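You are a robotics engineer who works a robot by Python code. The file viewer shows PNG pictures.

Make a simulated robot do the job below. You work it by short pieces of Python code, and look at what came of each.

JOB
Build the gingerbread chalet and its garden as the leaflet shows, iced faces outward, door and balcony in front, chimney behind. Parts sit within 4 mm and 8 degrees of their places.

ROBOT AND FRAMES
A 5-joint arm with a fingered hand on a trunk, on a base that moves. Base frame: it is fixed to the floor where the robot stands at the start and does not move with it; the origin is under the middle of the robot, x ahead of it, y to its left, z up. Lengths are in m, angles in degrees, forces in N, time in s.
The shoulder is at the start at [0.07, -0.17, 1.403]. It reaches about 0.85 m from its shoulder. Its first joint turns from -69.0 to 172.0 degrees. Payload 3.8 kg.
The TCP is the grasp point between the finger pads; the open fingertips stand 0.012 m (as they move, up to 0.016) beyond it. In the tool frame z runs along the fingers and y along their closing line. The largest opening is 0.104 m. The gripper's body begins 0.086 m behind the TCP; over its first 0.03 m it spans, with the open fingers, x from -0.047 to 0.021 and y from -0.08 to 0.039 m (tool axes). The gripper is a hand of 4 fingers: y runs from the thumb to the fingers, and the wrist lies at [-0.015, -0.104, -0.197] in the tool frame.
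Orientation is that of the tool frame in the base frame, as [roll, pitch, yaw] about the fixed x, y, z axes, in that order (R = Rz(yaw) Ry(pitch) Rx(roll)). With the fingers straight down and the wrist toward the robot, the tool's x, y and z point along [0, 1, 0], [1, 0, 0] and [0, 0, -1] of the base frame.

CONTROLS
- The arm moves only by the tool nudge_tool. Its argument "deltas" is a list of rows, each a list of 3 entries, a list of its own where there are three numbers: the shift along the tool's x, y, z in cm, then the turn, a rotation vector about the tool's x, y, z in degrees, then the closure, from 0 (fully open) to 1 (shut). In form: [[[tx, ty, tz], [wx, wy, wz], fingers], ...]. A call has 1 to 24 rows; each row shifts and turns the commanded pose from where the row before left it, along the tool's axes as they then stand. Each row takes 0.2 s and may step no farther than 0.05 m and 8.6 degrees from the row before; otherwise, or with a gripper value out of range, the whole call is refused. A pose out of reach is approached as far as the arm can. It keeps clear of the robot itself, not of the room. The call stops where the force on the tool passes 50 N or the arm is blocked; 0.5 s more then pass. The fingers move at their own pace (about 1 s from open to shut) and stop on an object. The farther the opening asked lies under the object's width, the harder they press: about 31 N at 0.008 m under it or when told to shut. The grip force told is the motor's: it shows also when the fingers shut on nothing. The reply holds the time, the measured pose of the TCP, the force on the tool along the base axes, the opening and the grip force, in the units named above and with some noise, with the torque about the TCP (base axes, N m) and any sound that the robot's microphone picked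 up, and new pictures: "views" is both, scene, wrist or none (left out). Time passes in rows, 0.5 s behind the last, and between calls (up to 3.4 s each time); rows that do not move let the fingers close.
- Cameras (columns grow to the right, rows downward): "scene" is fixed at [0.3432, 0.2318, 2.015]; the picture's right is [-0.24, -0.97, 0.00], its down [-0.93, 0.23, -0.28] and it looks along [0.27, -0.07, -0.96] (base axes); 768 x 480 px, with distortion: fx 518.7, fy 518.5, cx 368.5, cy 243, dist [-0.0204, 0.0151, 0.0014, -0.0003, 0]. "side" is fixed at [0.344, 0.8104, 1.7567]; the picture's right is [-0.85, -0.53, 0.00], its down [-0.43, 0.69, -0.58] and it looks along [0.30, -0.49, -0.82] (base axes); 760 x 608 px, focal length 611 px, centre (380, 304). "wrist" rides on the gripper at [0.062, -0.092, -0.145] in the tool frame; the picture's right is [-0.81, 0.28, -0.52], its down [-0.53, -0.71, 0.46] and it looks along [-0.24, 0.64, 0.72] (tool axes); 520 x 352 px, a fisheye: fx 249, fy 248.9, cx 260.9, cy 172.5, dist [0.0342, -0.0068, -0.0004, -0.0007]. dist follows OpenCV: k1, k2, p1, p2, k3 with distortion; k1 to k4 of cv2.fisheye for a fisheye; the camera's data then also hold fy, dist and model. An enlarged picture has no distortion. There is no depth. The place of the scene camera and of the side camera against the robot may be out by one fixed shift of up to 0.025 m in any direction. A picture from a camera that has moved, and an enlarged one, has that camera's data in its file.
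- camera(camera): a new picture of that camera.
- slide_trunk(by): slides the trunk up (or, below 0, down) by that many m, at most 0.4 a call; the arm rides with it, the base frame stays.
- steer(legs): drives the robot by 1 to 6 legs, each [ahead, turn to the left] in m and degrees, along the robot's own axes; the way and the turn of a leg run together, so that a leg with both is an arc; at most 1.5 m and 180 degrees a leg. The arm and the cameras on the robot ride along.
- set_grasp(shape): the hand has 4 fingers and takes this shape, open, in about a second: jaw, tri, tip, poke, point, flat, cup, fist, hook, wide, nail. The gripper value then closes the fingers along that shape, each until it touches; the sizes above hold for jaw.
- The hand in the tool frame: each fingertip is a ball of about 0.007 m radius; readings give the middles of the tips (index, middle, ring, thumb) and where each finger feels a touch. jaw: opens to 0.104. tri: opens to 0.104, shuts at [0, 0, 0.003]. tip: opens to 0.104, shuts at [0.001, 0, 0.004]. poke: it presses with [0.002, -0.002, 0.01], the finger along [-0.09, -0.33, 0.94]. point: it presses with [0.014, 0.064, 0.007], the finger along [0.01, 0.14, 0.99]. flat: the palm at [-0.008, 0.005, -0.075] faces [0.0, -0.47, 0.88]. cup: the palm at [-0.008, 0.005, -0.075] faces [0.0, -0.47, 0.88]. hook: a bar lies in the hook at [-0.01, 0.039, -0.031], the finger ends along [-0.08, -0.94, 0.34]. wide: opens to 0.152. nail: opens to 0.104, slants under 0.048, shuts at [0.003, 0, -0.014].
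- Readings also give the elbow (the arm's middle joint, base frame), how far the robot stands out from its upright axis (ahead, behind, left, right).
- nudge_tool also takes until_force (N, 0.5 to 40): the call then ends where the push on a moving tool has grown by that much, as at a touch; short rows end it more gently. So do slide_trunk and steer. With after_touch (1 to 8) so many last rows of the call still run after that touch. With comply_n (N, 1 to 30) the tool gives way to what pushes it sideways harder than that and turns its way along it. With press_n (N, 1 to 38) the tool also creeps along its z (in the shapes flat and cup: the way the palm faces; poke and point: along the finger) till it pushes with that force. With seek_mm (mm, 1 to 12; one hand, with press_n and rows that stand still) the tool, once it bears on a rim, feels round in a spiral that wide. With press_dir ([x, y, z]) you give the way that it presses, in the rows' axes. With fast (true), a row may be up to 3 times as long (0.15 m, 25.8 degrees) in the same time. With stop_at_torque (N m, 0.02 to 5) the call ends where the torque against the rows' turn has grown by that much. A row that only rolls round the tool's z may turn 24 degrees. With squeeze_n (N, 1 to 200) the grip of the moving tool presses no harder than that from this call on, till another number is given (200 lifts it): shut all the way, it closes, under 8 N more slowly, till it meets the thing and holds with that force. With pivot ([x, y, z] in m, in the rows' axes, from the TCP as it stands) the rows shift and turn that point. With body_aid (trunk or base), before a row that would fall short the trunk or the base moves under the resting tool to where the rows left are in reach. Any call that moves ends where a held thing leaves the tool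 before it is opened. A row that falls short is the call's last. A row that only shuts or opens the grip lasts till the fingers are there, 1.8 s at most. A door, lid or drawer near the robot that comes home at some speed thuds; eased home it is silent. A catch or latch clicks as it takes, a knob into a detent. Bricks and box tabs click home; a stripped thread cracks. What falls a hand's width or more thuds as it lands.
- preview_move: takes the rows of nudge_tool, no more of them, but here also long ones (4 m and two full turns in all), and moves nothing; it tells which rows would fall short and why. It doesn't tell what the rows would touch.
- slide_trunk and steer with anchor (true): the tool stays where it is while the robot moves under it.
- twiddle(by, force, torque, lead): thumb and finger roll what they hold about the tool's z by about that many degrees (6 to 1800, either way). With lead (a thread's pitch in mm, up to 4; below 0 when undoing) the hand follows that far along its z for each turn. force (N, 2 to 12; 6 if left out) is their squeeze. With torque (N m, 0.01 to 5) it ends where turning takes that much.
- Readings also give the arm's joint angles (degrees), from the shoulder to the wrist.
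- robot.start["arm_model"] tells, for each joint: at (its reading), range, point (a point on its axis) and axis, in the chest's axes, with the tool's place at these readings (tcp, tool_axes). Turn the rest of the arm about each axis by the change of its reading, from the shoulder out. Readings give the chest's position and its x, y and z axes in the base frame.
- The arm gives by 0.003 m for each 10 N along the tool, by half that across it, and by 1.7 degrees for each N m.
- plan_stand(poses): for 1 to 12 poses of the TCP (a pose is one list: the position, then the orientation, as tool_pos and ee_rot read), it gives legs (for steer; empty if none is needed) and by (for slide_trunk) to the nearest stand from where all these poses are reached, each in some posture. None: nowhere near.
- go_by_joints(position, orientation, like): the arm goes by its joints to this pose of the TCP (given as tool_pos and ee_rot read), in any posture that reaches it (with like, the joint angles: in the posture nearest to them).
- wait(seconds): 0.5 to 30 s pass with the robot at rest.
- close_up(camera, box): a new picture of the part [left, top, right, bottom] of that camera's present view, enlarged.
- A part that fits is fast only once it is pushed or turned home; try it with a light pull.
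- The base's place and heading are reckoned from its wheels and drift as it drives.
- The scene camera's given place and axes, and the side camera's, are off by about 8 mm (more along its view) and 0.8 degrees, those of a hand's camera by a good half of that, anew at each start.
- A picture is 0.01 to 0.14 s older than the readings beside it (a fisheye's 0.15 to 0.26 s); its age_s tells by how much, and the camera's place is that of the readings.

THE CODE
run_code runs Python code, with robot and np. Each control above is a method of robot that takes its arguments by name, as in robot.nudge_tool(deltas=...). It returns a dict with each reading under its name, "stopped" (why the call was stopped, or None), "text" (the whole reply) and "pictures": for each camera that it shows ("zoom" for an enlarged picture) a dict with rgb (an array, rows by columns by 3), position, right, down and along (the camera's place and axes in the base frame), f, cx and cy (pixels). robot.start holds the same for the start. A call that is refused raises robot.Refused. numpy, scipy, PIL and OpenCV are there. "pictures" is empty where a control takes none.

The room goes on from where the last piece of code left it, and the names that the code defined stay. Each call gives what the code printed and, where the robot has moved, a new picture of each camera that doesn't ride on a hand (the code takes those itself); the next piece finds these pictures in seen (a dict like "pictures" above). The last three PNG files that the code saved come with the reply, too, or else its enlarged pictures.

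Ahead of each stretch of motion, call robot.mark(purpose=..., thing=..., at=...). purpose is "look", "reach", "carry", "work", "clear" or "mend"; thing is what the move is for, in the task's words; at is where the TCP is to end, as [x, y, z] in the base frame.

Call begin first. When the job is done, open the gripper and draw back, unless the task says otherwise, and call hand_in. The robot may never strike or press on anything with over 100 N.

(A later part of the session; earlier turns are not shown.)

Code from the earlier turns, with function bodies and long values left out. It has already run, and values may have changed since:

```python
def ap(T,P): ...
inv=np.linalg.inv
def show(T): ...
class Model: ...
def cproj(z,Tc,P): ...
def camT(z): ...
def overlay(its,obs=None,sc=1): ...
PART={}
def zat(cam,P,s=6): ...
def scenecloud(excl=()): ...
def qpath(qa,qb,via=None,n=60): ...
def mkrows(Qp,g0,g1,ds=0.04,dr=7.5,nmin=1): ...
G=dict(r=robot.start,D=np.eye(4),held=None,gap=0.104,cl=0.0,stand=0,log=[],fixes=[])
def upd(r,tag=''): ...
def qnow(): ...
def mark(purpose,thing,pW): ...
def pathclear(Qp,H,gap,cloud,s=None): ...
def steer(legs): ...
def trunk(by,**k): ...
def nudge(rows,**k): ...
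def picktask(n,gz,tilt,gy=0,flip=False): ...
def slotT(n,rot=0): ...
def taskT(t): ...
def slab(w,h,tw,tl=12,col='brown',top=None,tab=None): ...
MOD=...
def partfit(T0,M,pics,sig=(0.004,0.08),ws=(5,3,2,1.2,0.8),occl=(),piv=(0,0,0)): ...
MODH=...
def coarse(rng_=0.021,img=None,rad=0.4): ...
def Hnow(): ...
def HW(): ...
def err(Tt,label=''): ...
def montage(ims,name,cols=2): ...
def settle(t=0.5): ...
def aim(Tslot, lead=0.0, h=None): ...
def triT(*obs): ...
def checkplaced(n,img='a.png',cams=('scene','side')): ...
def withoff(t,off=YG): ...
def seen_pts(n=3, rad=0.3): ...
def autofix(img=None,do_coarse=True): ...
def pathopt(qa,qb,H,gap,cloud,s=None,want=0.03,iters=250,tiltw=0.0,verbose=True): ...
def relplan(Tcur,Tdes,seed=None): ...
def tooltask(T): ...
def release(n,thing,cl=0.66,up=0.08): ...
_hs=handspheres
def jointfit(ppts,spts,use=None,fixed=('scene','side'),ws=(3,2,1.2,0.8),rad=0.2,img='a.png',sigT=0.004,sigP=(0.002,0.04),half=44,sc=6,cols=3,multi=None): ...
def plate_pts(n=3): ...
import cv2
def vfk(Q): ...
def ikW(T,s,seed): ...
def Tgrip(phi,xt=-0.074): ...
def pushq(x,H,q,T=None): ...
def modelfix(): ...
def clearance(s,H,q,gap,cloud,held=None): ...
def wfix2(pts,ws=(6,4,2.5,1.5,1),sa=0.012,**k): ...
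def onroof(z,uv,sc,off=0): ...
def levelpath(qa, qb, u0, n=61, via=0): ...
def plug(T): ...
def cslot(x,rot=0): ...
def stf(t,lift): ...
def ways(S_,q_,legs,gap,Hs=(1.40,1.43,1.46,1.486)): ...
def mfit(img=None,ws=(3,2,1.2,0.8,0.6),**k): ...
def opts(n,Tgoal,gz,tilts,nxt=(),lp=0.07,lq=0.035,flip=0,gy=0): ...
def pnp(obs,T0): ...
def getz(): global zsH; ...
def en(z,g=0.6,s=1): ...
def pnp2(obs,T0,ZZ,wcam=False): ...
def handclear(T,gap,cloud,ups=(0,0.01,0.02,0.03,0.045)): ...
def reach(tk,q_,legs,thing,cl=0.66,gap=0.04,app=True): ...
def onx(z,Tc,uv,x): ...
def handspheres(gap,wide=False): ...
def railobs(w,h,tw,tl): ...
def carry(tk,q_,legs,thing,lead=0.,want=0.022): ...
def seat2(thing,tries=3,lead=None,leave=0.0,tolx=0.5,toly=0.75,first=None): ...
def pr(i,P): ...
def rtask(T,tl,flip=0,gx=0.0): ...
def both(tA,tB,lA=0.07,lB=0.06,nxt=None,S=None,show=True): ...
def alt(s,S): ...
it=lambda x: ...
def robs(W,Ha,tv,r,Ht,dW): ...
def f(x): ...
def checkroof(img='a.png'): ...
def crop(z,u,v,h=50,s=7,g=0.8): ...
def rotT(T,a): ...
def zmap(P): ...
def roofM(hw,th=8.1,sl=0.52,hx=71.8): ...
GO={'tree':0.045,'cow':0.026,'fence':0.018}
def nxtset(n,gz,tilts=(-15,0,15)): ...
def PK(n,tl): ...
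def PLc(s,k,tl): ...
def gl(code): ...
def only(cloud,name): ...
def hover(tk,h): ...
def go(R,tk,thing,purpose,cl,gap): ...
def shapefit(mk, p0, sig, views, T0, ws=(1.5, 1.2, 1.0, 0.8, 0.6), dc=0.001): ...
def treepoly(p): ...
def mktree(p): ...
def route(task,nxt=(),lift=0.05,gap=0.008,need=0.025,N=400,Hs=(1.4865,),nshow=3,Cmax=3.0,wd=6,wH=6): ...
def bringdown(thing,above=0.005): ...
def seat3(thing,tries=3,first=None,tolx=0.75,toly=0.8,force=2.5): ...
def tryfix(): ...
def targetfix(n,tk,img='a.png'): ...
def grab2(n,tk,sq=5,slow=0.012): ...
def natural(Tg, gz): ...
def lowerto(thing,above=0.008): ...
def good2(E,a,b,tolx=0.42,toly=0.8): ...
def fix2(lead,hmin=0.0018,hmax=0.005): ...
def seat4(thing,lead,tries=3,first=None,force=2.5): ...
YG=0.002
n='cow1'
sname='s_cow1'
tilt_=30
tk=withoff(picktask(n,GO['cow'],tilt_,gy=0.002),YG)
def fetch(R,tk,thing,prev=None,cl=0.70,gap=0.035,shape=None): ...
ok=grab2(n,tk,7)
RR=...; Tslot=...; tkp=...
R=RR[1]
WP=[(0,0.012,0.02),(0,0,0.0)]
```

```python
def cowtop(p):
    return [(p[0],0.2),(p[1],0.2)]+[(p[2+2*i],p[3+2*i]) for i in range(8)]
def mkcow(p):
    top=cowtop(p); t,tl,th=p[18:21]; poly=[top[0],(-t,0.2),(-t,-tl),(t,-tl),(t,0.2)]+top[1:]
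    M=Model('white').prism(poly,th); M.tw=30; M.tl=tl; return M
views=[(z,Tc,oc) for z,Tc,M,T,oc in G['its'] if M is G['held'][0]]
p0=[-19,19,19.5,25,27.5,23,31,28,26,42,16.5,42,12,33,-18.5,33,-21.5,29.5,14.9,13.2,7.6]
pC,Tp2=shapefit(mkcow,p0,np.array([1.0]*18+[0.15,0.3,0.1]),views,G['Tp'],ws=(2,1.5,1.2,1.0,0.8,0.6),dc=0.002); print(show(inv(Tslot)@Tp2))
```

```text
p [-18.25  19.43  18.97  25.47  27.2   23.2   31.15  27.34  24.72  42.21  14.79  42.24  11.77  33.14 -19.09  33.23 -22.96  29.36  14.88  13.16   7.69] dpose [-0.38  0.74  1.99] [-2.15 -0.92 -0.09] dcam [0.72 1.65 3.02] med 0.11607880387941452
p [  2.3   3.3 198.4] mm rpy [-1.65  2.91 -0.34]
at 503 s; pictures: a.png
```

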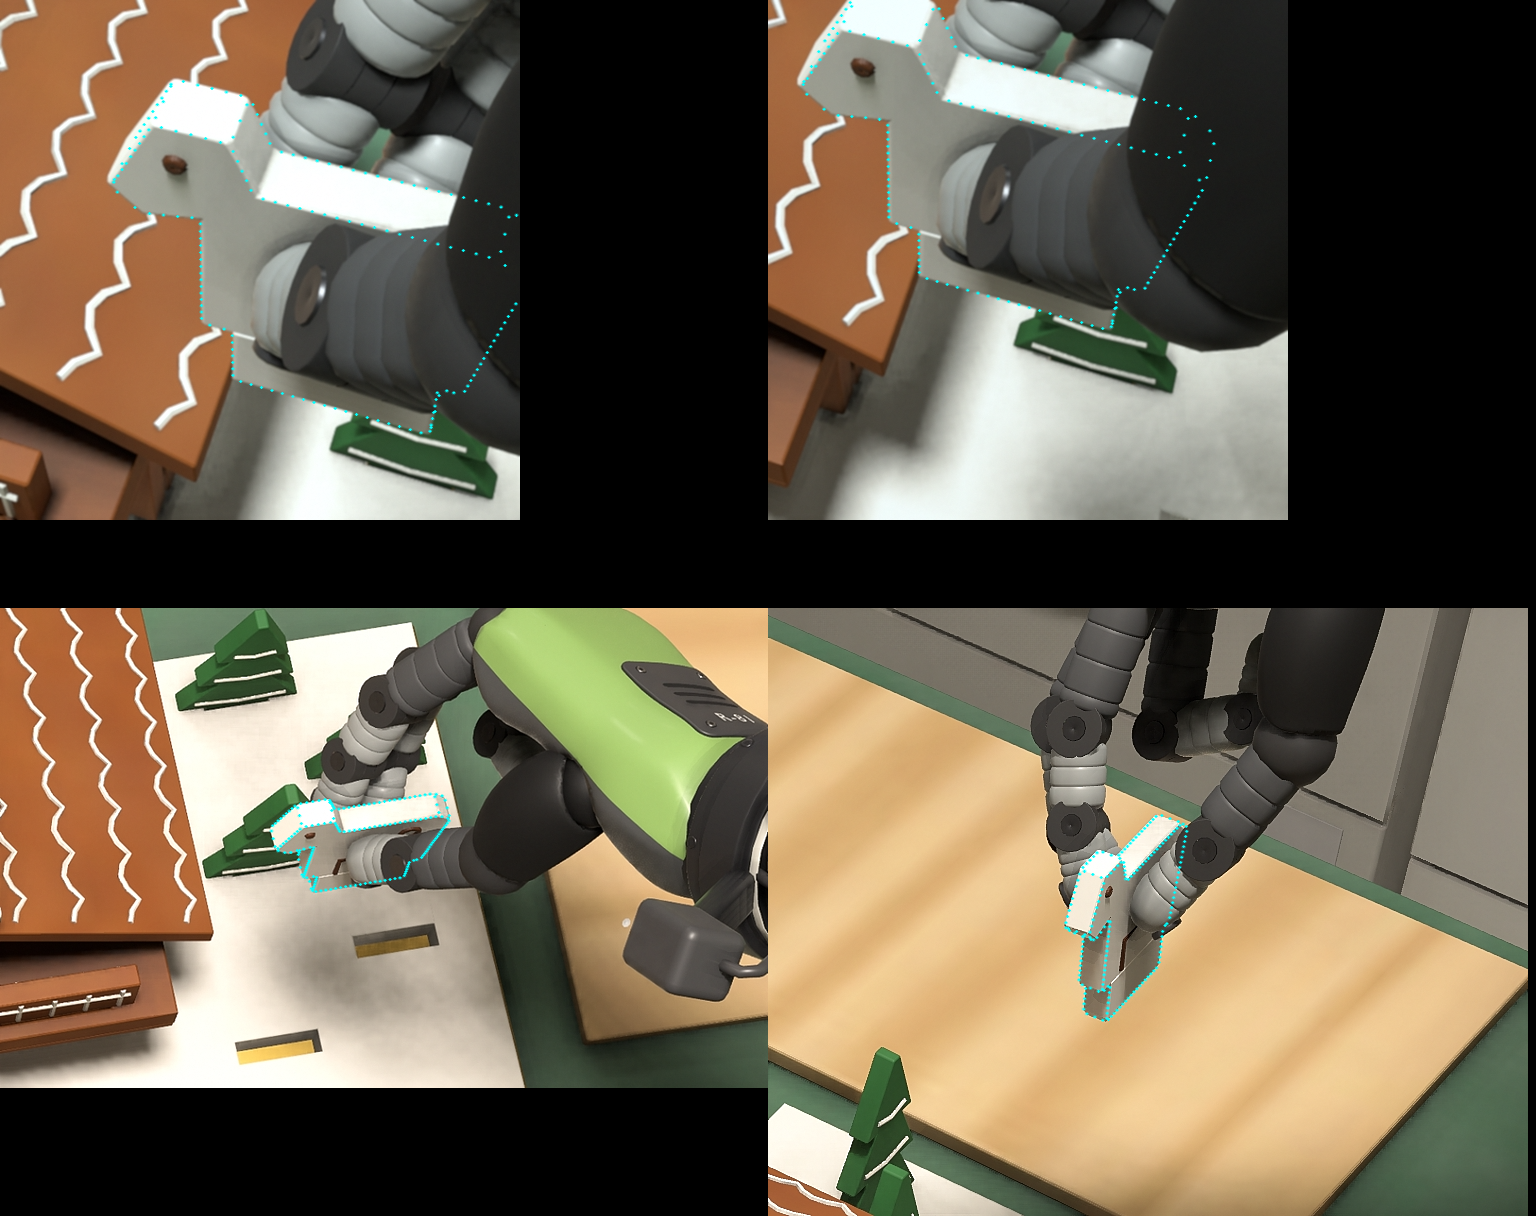

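```python
MCh_=mkcow(pC); MCs=slab(38,42,30,13,'white',top=cowtop(pC))
MODH['cow']=MCh_; MOD['cow']=MCs
for k in ('cow1','cow2'): PART[k]['M']=MCs
G['held']=(MCh_,inv(G['Tt'])@Tp2); G['Tp']=Tp2.copy()
def bringdown(thing,above=0.005,lead=0.):
    G['Tg0']=G['held'][1].copy(); Td_=aim(Tslot,lead)@inv(G['held'][1]); q1,dz=relplan(G['Tt'],Td_); M=G['held'][0]
    hc_=handclear(Td_,0.01,scenecloud(),ups=np.arange(0,min(0.2,-dz),0.005)); print('  q1',q1.round(1),'dz',round(dz,4),hc_); assert hc_[0]>1.0 and dz<-(M.tl/1000+above)
    mark('carry',thing,Td_[:3,3]); nudge(mkrows(qpath(qnow(),q1,n=12),1,G['cl'],nmin=3))
    trunk(dz+M.tl/1000+above); settle()
    jointfit(WP,plate_pts(3),use=('plate',),ws=(4,3,2,1.2,0.8,0.6),img='a.png',rad=0.3,sigP=(0.003,0.06)); G['Tg0']=G['held'][1].copy(); return err(Tslot)
E,a,b=bringdown('cow',0.007,-3)
```

```text
q1 [-45.8  87.3 105.8 -40.  150.7] dz -0.1997 (np.float64(22.7), np.int64(0), np.str_('roof'))
 t 503.8  F [0.0, 0.5, 0.0] gap 0.0045 grip 6.9 q [-45.4  86.9 105.9 -40.3 150.1] H 1.487 [5.2, 4.3, None, -3.5] 
 t 506.4  F [0.3, -0.1, -0.6] gap 0.0049 grip 7.0 q [-45.4  86.9 106.  -40.4 150.1] H 1.307 [5.4, 4.0, None, -4.4] 
 t 506.9  F [0.27, -0.16, -0.03] gap 0.0049 grip 7.6 q [-45.4  86.9 106.  -40.4 150.1] H 1.307 [4.9, 3.9, None, -4.4] 
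  edges wrH:138 0.07 scH:90 0.14 siH:111 0.08 wr:419 0.04
  inl 0.65 dtool [2.  2.6 0.7] dgrip [-1.4 -2.3  1.6] [ 0.  -1.6 -0.9] sd [0.1  0.11 0.19] [0.22 0.15 0.2 ]
  in tool p [-12.9  -1.5  21. ] mm rpy [148.4   -0.8   92.03]
  ERR  p [-0.8  0.7 21.4] mm rpy [-3.03 -1.55 -0.83] | tab ends [-0.22 14.97  7.49] [ -0.69 -14.98   9.07]
at 507 s; pictures: scene, side, a.png
```

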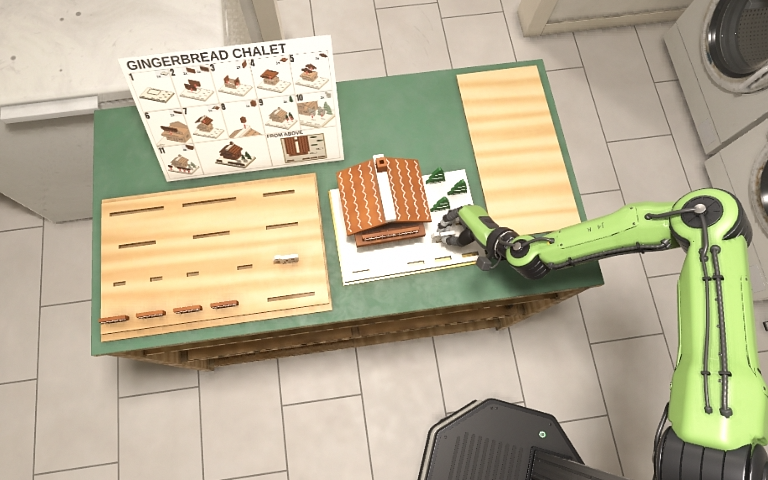

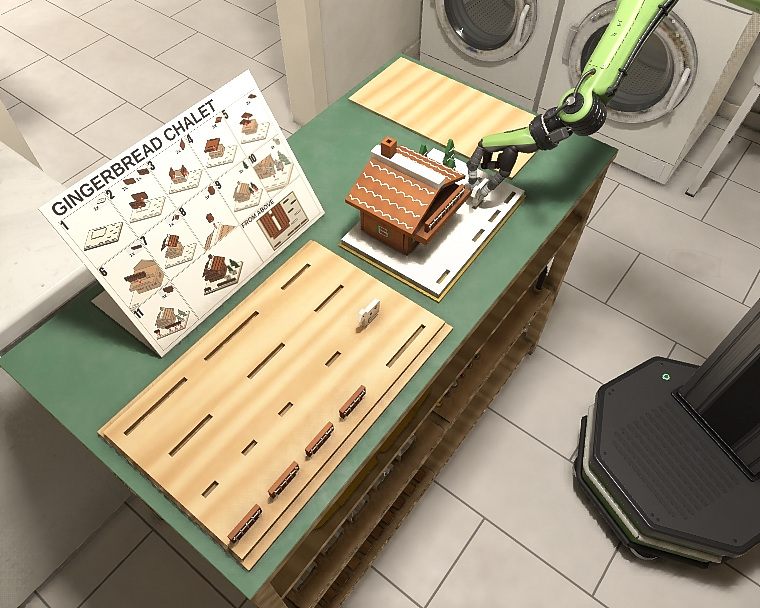

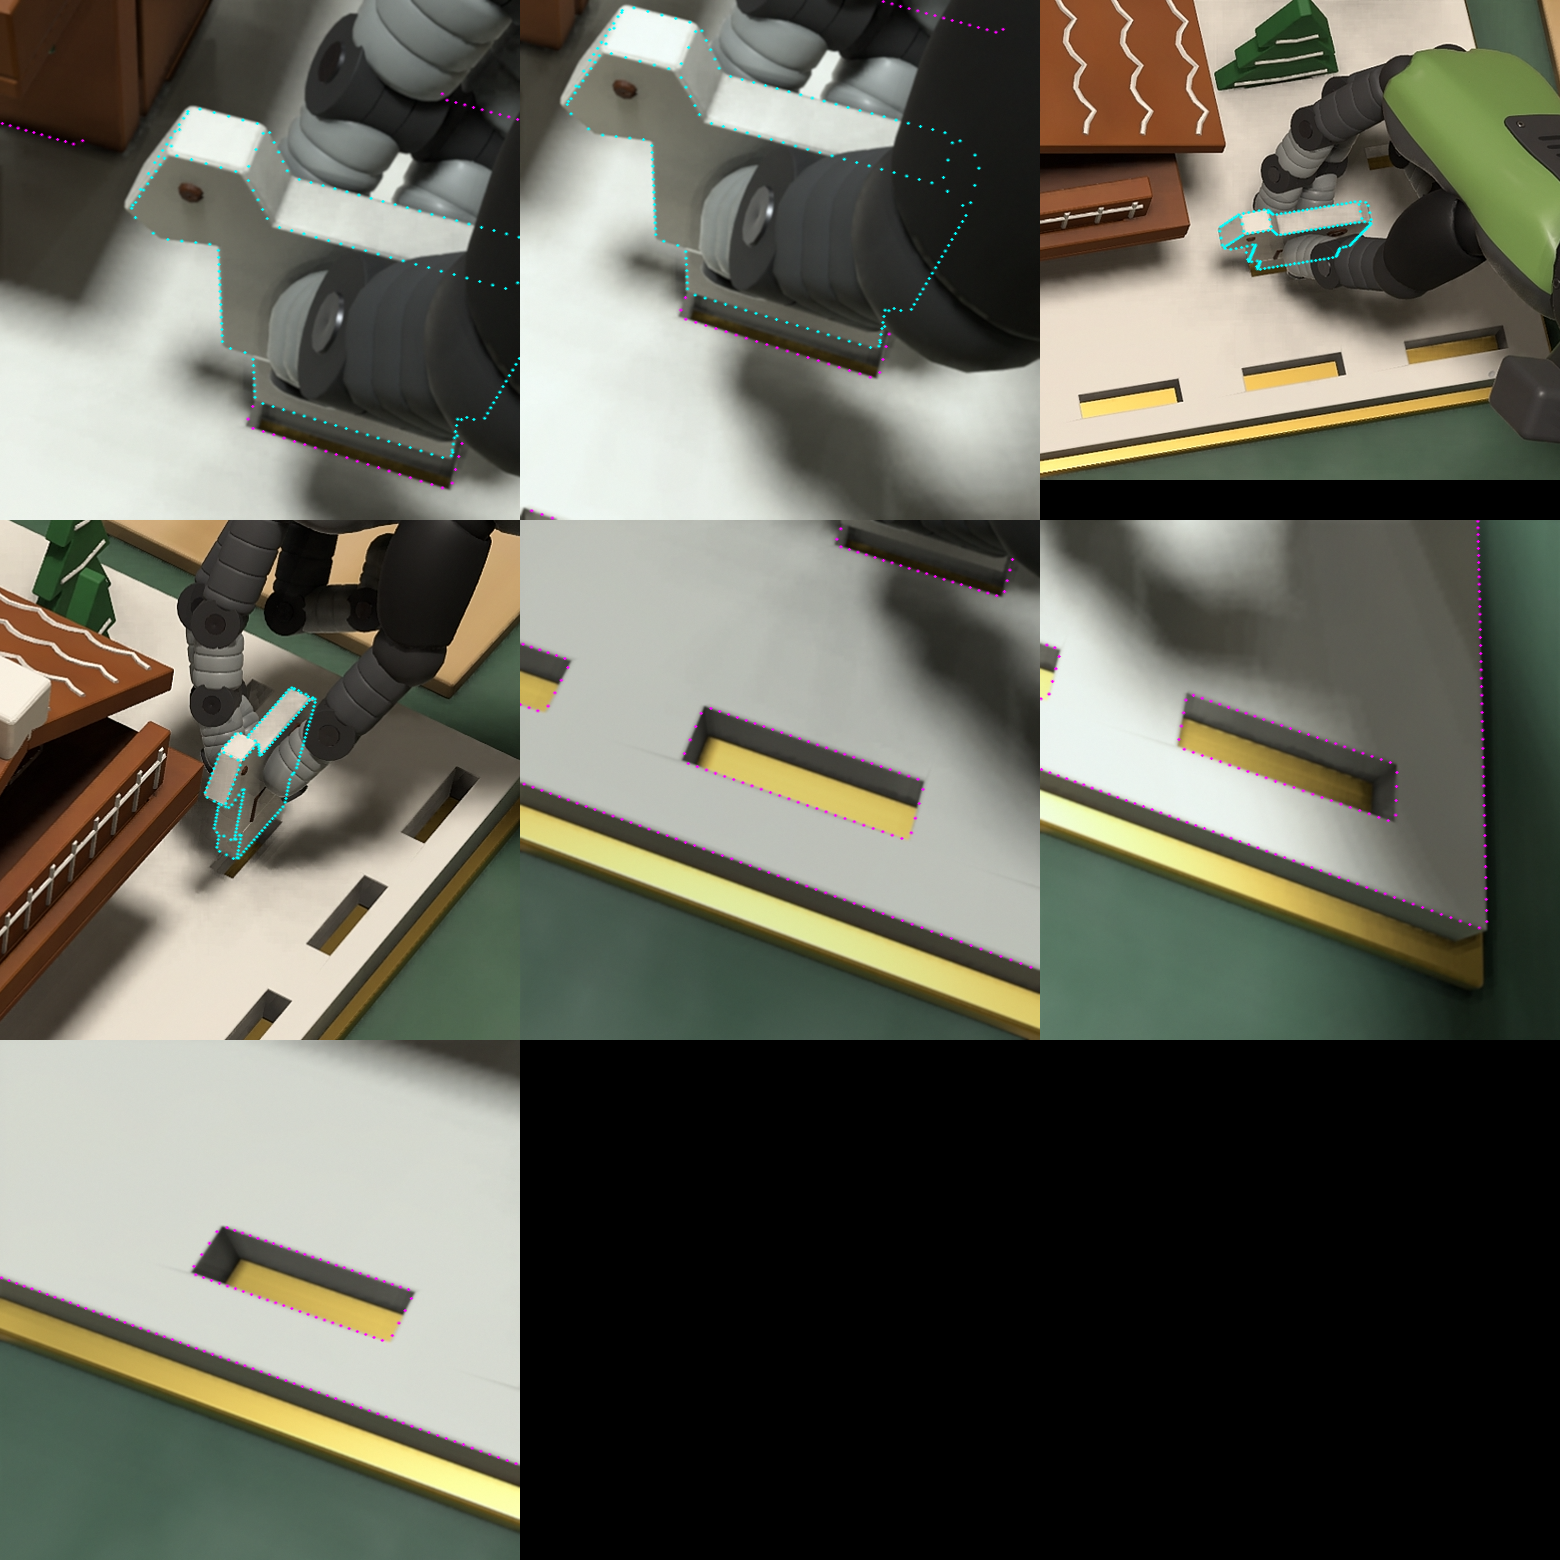

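```python
USE=('plate',); SP=[]
ok=seat4('cow',-3,2,(E,a,b)); print(ok)
montage(overlay(G['its'])[:4],'a.png')
```

```text
t 508.8  F [0.2, 0.0, 2.3] gap 0.0048 grip 6.5 q [-45.4  86.8 105.9 -40.3 150.1] H 1.286 [5.2, 3.5, None, -4.5] 
  sank 21.0 of 21.4
  edges wrH:147 0.08 scH:82 0.13 siH:77 0.14 wr:385 0.03
  inl 0.64 dtool [-0.4  0.3  0.9] dgrip [ 0.6  0.7 -1.3] [1.2 0.5 0.4] sd [0.16 0.13 0.19] [0.26 0.25 0.23]
  in tool p [-13.   -0.9  22.5] mm rpy [149.56  -1.44  91.99]
  ERR  p [-0.5  0.9  0.5] mm rpy [-1.83 -1.21 -0.48] | tab ends [ -0.13  15.44 -13.08] [ -0.41 -14.54 -12.12]
True
at 509 s; pictures: scene, side, z.png, a.png
```

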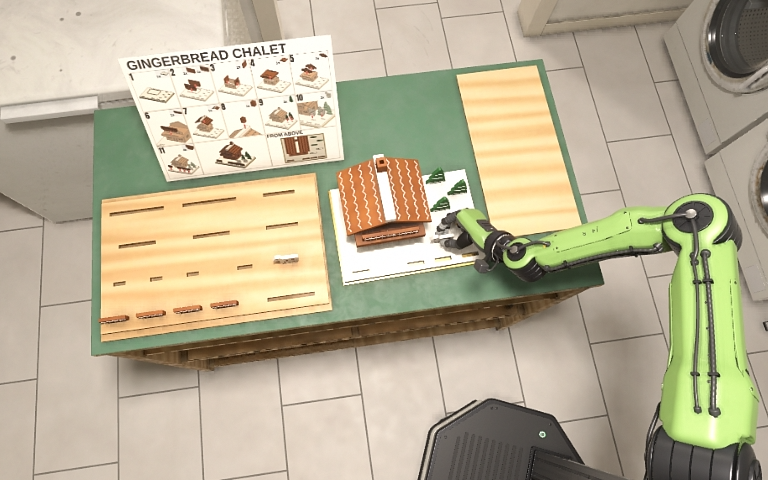

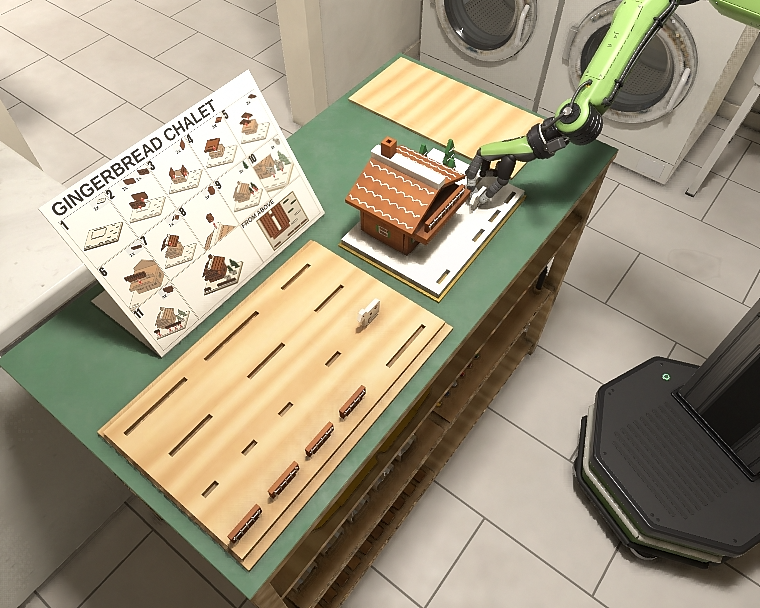

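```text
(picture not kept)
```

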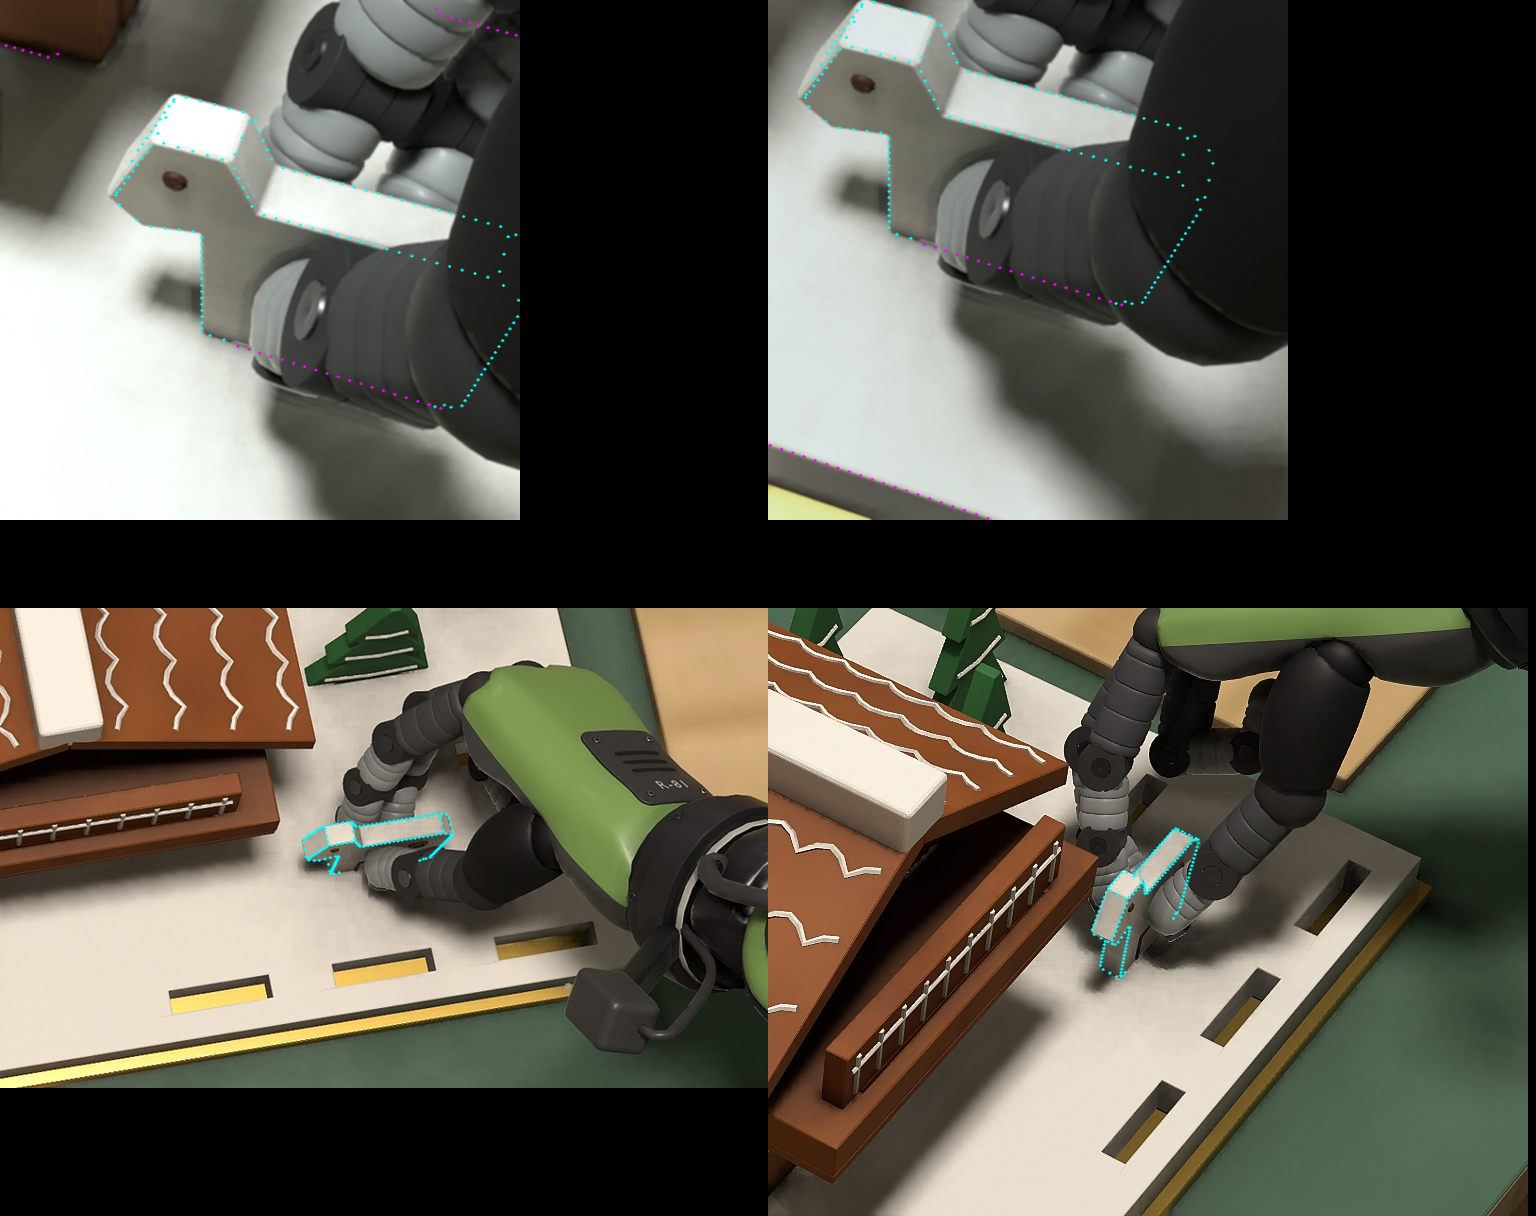

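```python
def drawhand(z,Tt,gap,idx=range(48),sc=1,g=0.55):
    im=np.ascontiguousarray(en(z,g,sc)); Tc=camT(z); hs=handspheres(gap)
    for i in idx:
        C=ap(Tt,hs[i:i+1,:3]); u=cproj(z,Tc,C)[0]; r=hs[i,3]*z['f']/np.linalg.norm(C[0]-Tc[:3,3])
        col=[(255,0,0),(0,255,255),(255,255,0),(255,0,255)][min(3,i//12)]
        cv2.circle(im,(int(round((u[0]+.5)*sc)),int(round((u[1]+.5)*sc))),int(r*sc),col,1)
    return im
c=ap(G['Tt'],[0,0.015,-0.035]); zh=[zat(k,c) for k in ('scene','side')]
ims=[drawhand(z,G['Tt'],0.008,[0,3,7,11,12,15,19,23,24,27,31,35,36,39,43],2) for z in zh]
montage([ims[0][120:880,380:1140],ims[1][230:990,380:1140]],'a.png'); print(G['r']['fingertips'])
```

```text
[[0.0092, 0.0087, 0.0029], [-0.0088, 0.0087, 0.0034], [-0.0263, -0.0038, -0.0656], [0.0, -0.009, 0.0032]]
at 509 s; pictures: a.png
```

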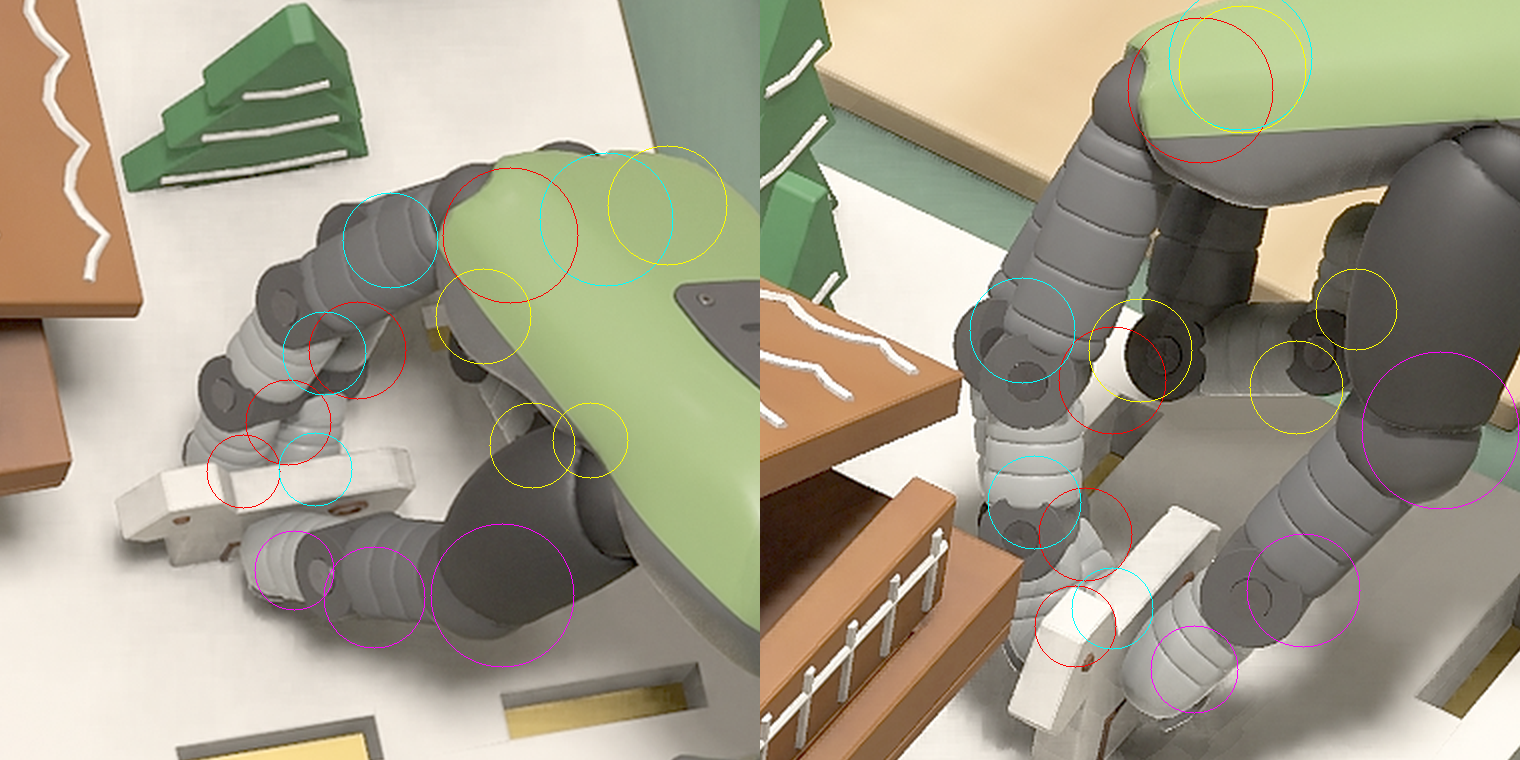

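```python
def tj(s_,d_):
    P=triT((zh[0],camT(zh[0]),((s_[0]+380)/2-.5,(s_[1]+120)/2-.5)),(zh[1],camT(zh[1]),((d_[0]-380)/2-.5,(d_[1]+230)/2-.5)))
    e=[cproj(z,camT(z),P[None])[0] for z in zh]; print((ap(inv(G['Tt']),P)*1000).round(1),'res',(np.array([e[0][0]*2+1-380-s_[0],e[0][1]*2+1-120-s_[1],e[1][0]*2+1+380-d_[0],e[1][1]*2+1-230-d_[1]])).round(0))
print('index DIP disc'); tj((222,396),(1022,534)); print('index PIP disc'); tj((283,307),(1026,382)); print('index MCP'); tj((478,195),(1130,95))
print('middle PIP'); tj((352,234),(996,337)); print('thumb IP disc'); tj((317,573),(1255,598)); print('ring PIP disc'); tj((462,355),(1166,352))
print([np.linalg.norm(c-camT(z)[:3,3])/z['f']*1000/2 for z in zh])
```

```text
index DIP disc
[18.6 16.7 -9.5] res [-0. -1.  1.  1.]
index PIP disc
[ 19.3  26.2 -32. ] res [-0. -0.  0.  0.]
index MCP
[  9.9  31.7 -77.4] res [-1. -2.  2.  1.]
middle PIP
[ -2.7  40.4 -29.5] res [ 0.  1. -1. -0.]
thumb IP disc
[ 10.6 -19.7 -15.5] res [ 1.  4. -4. -2.]
ring PIP disc
[-15.8  15.8 -36.3] res [-2. -4.  5.  2.]
[np.float64(0.1822642331621958), np.float64(0.16656723253671835)]
at 509 s; pictures: none, as the robot has not moved
```

```python
def handspheres(gap,wide=False):
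    S=_hs(gap).copy(); sh=G['r']['shape']; u=gap/0.104
    def ch(pts,rs):
        pts=np.array(pts)/1000; return np.array([np.r_[pts[i]*(1-s)+pts[i+1]*s,(rs[i]*(1-s)+rs[i+1]*s)/1000] for i in range(3) for s in np.linspace(0,1,4)])
    if sh in('tri','tip'): S[24:36]=ch([(-25,-7,-58),(-26,-3,-38),(-28,22,-33),(-31,30,-78)],[7,8,9,10])
    if sh=='tri':
        S[0:12]=ch([(9,gap*500+5,3),(11.5,13.5+41*u,-9.5),(11.5,24.5+22*u,-32),(10,31.7,-77.4)],[7,7.5,8.5,9]); S[23]=[-0.009,0.031,-0.082,0.010]
    if sh=='tip':
        S[12:24]=ch([(-9,-4,-52),(-9.5,-1,-32),(-10,27,-28),(-10,31.5,-80)],[7,8,9,9.5])
        S[0:12]=ch([(1,gap*500+5,4),(3,13.5+41*u,-10),(6,24.5+22*u,-33),(10,31.7,-77.4)],[7,7.5,8.5,9])
    return S
Tp_=G['Tp'].copy(); TgC=G['held'][1].copy()
print(handclear(G['Tt'],0.028,scenecloud(),ups=np.arange(0,0.2,0.005)))
release('cow1','cow',cl=0.74,up=0.2); PART['cow1']['T']=Tp_
n='cow2'; sname='s_cow2'
tk=withoff(picktask(n,GO['cow'],tilt_,gy=0.002),YG); print(handclear(taskT(tk),0.033,scenecloud((n,)),ups=np.arange(0,0.2,0.005)))
RR=route(tk,[PLc(sname,'cow',tilt_),PK('f4',20)],lift=0.07,gap=0.03,N=600,Hs=(1.43,1.46,1.4865))
```

```text
(np.float64(14.8), np.int64(0), np.str_('roof'))
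 t 510.6  F [-0.12, -0.1, 0.49] gap 0.0264 grip 0.1 q [-45.3  86.7 105.9 -40.3 149.9] H 1.286  
(np.float64(40.8), np.int64(57), np.str_('roof'))
  20.6 (best 20.2) drive first H 1.46 [ 0.066  0.047 76.   ] [-21.  49.  95. -51. 121.] Hp 1.386 C 2.5 det 0.10 [[0.213, 4.26], [0.0, 11.23]] 0.037 hand-roof 0.053 hand-cow2
  20.6 (best 20.2) drive first H 1.46 [ 0.099  0.074 72.   ] [-25.  51. 109. -59. 122.] Hp 1.349 C 2.5 det 0.09 [[0.2523, 0.0], [0.0, 13.24]] 0.026 hand-chim 0.085 hand-cow2
  20.7 (best 20.2) drive first H 1.46 [ 0.066  0.047 80.   ] [-30.  57.  97. -51. 134.] Hp 1.378 C 2.5 det 0.15 [[0.213, 4.26], [0.0, 15.23]] 0.037 hand-roof 0.059 hand-cow2
at 511 s; pictures: scene, side
```

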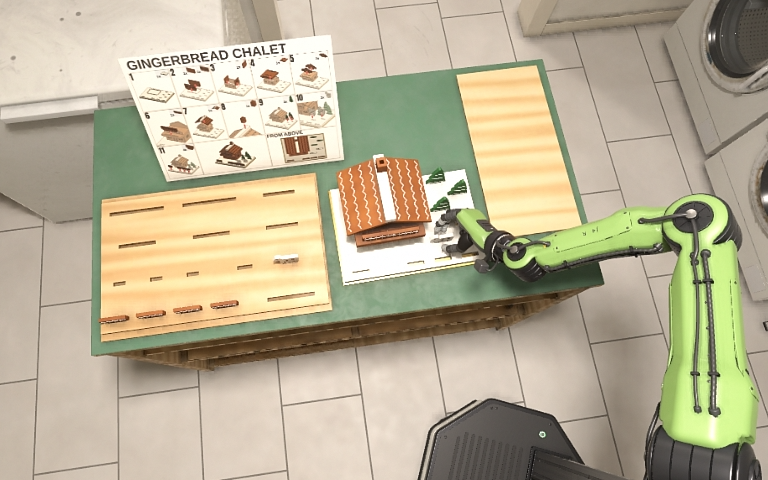

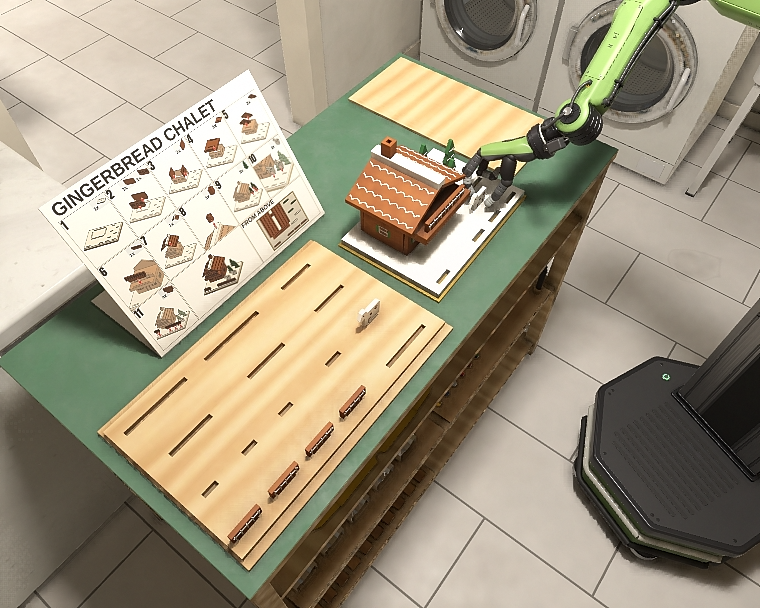

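```python
def refit(n):
    p=PART[n]; ctr=ap(p['T'],[0,0,0.02]); zs_=[zat(c,ctr) for c in ('scene','side')]
    T,its,sd=partfit(p['T'],p['M'],[(z,camT(z)) for z in zs_],sig=(0.002,0.03),ws=(3,2,1.2,0.8)); print(n,show(inv(p['T'])@T)); p['T']=T
refit('cow2'); tk=withoff(picktask(n,GO['cow'],tilt_,gy=0.002),YG)
fetch(RR[0],tk,'cow','cow1',cl=0.68)
E=targetfix(n,tk)
cl_=scenecloud((n,)); print([pathclear(np.array([qnow()]),HW()-E[2,3]+h,0.033,cl_) for h in (0,0.02,0.04)])
```

```text
edges sc:107 0.16 si:101 0.15
cow2 p [ 0.3  0.2 -0.5] mm rpy [-0.95 -0.48 -0.39]
 t 513.1  F [-0.3, -0.6, 0.2] gap 0.0264 grip 0.1 q [-45.4  86.8 106.  -40.4 150. ] H 1.460  
  edges sc:106 0.16 si:117 0.09
  PLACED cow1 p [-0.7  1.2  0.9] mm rpy [-1.7  -0.42 -0.6 ] sd [0.21 0.34 0.45] [0.57 0.43 0.23]
 t 516.1  F [-0.1, -0.2, 0.3] gap 0.0264 grip 0.0 q [-45.3  86.7 105.9 -40.3 149.9] H 1.460  
 stand [ 0.0645  0.0455 75.9465]
  coarse 1.0 0.0 -0.3 score 18.6 next 17.7 n 376
  wfix n 762 med 0.07 x [ 1.2  1.9 -1.8] [-0.15  0.04  0.27] sd [0.11 0.22 0.13]
  path via [0. 0. 0. 0. 0. 0. 0. 0. 0. 0.] pen 0.000 (np.float64(0.055), 'hand-cow2')
 t 517.8  F [0.4, -0.6, 1.2] gap 0.0332 grip 0.1 q [-21.3  49.3  96.1 -52.1 121. ] H 1.460  
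 t 518.3  F [-0.26, -0.32, -0.01] gap 0.0332 grip 0.0 q [-21.4  49.3  96.2 -52.  121.1] H 1.460  
  coarse -1.0 -1.0 0.0 score 22.3 next 21.0 n 202
  wfix n 132 med 0.08 x [0.6 0.3 0.4] [-0.01  0.02  0.05] sd [0.34 0.69 1.14]
  wfix n 174 med 0.11 x [ 0.1 -0.   0.4] [-0.05 -0.    0.04] sd [0.29 0.2  0.46]
  off [ 0.3  0.3 79.2]
[(np.float64(0.013), 'hand-table'), (np.float64(0.033), 'hand-table'), (np.float64(0.053), 'hand-table')]
at 518 s; pictures: scene, side, b.png, a.png
```

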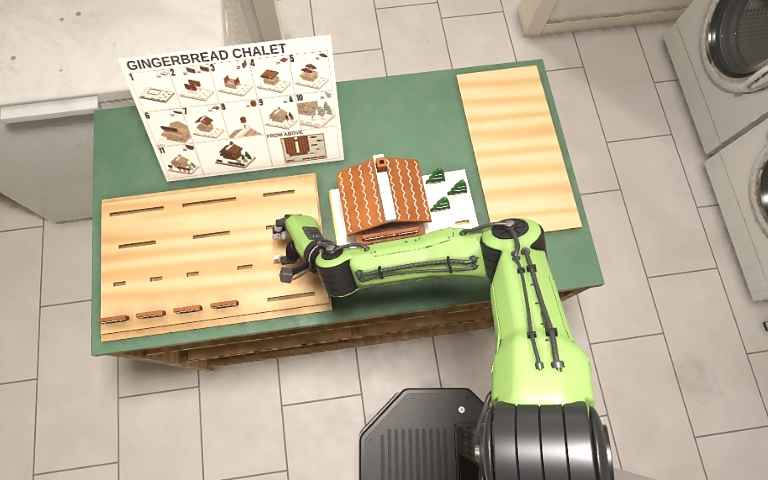

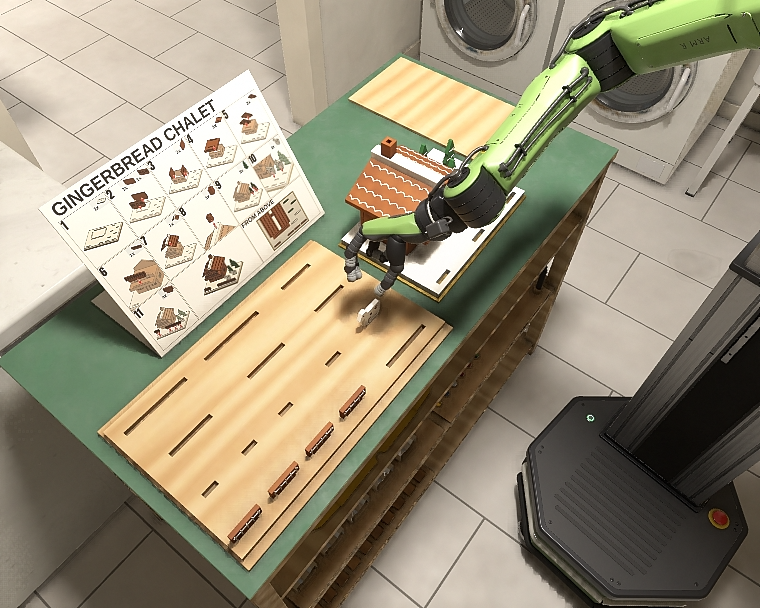

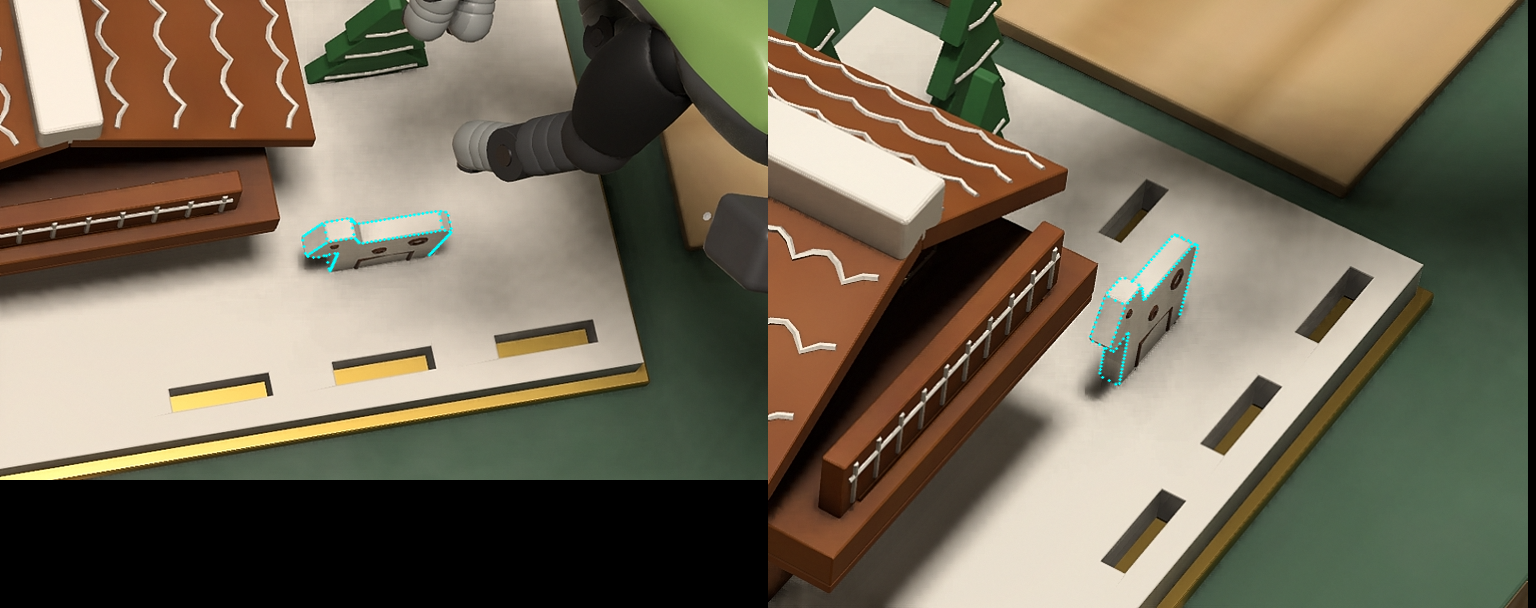

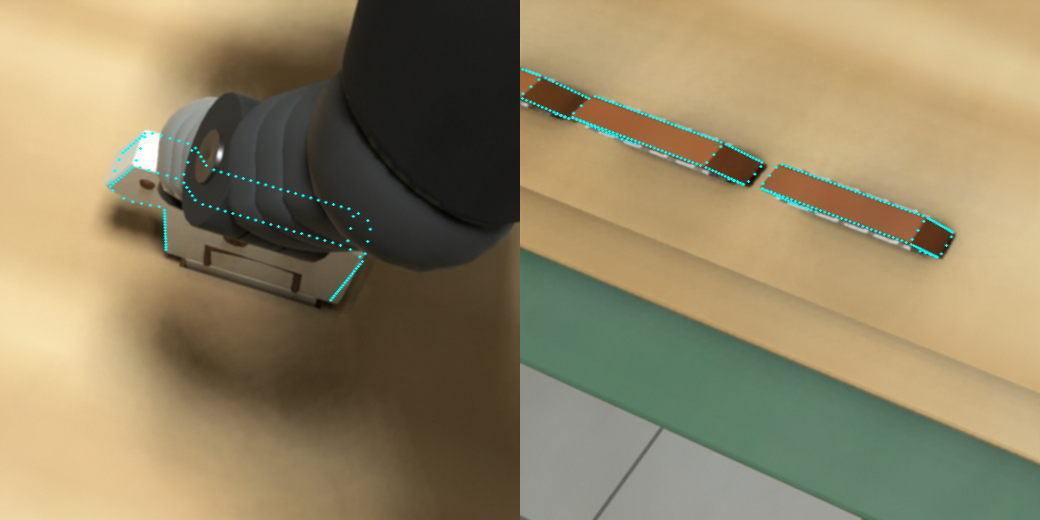

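```python
ok=grab2(n,tk,7); print(ok,G['r']['touch'])
if ok:
    Tslot=slotT(sname,0); tkp=tooltask(aim(Tslot,-3)@inv(G['held'][1])); print(show(G['held'][1]))
    RR=route(tkp,[PK('f4',20)],N=1200,Hs=(1.45,1.4865))
```

```text
t 519.8  F [-0.1, 0.1, -0.1] gap 0.0332 grip 0.1 q [-21.3  49.2  95.9 -51.8 120.9] H 1.381  
 t 521.5  F [0.1, -0.12, 0.08] gap 0.0039 grip 7.1 q [-21.3  49.2  95.9 -51.8 120.9] H 1.381 [5.4, 4.0, None, -3.9] 
  tips [[0.0091, 0.0095, 0.0038], [-0.0087, 0.0095, 0.0039], [-0.0251, -0.0066, -0.0575], [0.0001, -0.0097, 0.0026]]
True [[0.0094, 0.0054, 0.0045], [-0.0093, 0.004, 0.0029], None, [0.0011, -0.0039, 0.004]]
p [-15.4  -2.1  21.1] mm rpy [149.01   0.3   89.99]
  13.1 (best 12.1) arm first H 1.4865 [-0.017 -0.145 56.021] [-50.  94. 100. -30. 157.] Hp 1.290 C 0.9 det 0.10 [[-0.21, -20.0]] 0.035 part-roof 0.093 part-table
  13.1 (best 12.1) arm first H 1.4865 [-0.009 -0.115 53.521] [-48.  90. 101. -29. 151.] Hp 1.296 C 1.2 det 0.09 [[-0.18, -22.5]] 0.030 part-roof 0.093 part-table
  13.2 (best 12.1) arm first H 1.4865 [ 0.005 -0.072 48.521] [-47.  89. 102. -27. 146.] Hp 1.295 C 1.5 det 0.10 [[-0.135, -27.5]] 0.030 part-roof 0.093 part-table
at 521 s; pictures: scene, side
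```

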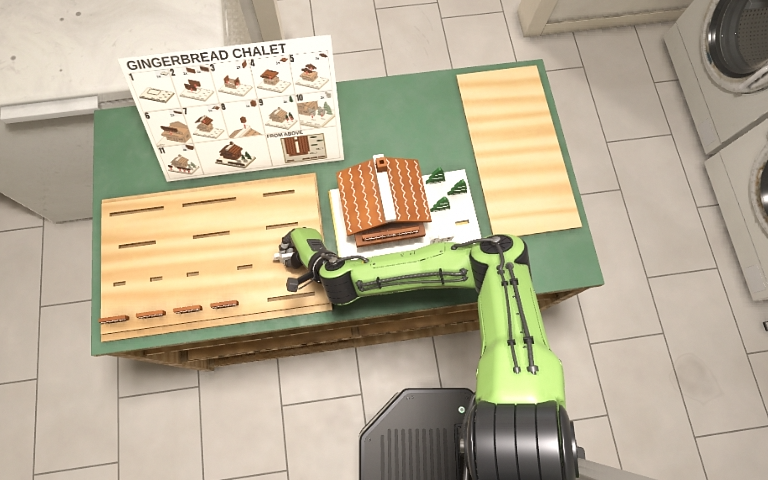

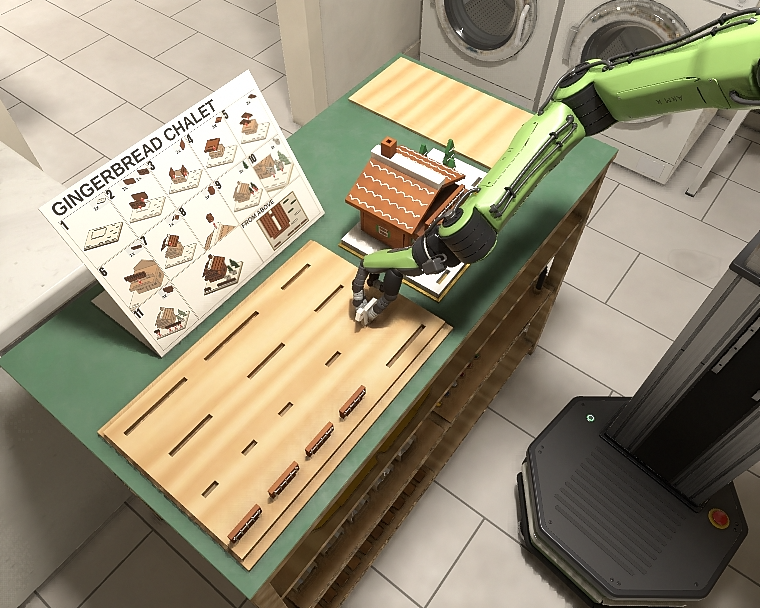

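```python
R=RR[0]; go(R,tkp,'cow','carry',1.0,0.008); settle()
coarse(); USE=None; WP=[(0,0.012,0.02),(0,0,0.0)]
jointfit(WP,plate_pts(2)+seen_pts(2),ws=(4,3,2,1.2,0.8),img='a.png',rad=0.35,sigP=(0.002,0.06)); E,a,b=err(Tslot)
```

```text
t 523.2  F [-0.5, -0.1, -0.5] gap 0.0037 grip 7.4 q [-21.4  49.2  96.  -51.8 121. ] H 1.486 [4.6, 3.5, None, -3.0] 
(np.float64(0.094), 'part-table')
 t 525.1  F [0.4, -0.2, 0.7] gap 0.0037 grip 7.4 q [-50.4  94.4 100.1 -29.9 157.2] H 1.486 [5.3, 4.7, None, -3.3] 
(np.float64(0.037), 'part-roof', 0.419)
 t 527.3  F [0.8, 0.4, 1.0] gap 0.0041 grip 7.3 q [-49.9  93.8 100.1 -29.9 156.5] H 1.486 [5.0, 5.1, None, -2.6] 
 stand [-0.0146 -0.14   55.8997]
 t 527.8  F [-0.06, -0.25, -0.27] gap 0.0035 grip 6.9 q [-49.9  93.8 100.1 -29.9 156.6] H 1.486 [5.1, 5.5, None, -2.0] 
  coarse -2.0 -5.0 0.0 score 18.6 next 15.4 n 856
  edges wrH:162 0.11 scH:128 0.35 siH:146 0.12 wr:2017 0.14
  inl 0.58 dtool [1.1 1.4 0.3] dgrip [1.4 0.2 0.9] [-0.3  2.8  1.3] sd [0.09 0.09 0.15] [0.17 0.14 0.2 ]
  in tool p [-14.7  -0.8  20.5] mm rpy [148.74  -2.81  90.33]
  ERR  p [  3.    1.1 198.5] mm rpy [-3.18  2.63  0.77] | tab ends [  2.15  15.29 184.58] [  2.63 -14.66 186.24]
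at 528 s; pictures: scene, side, a.png
```

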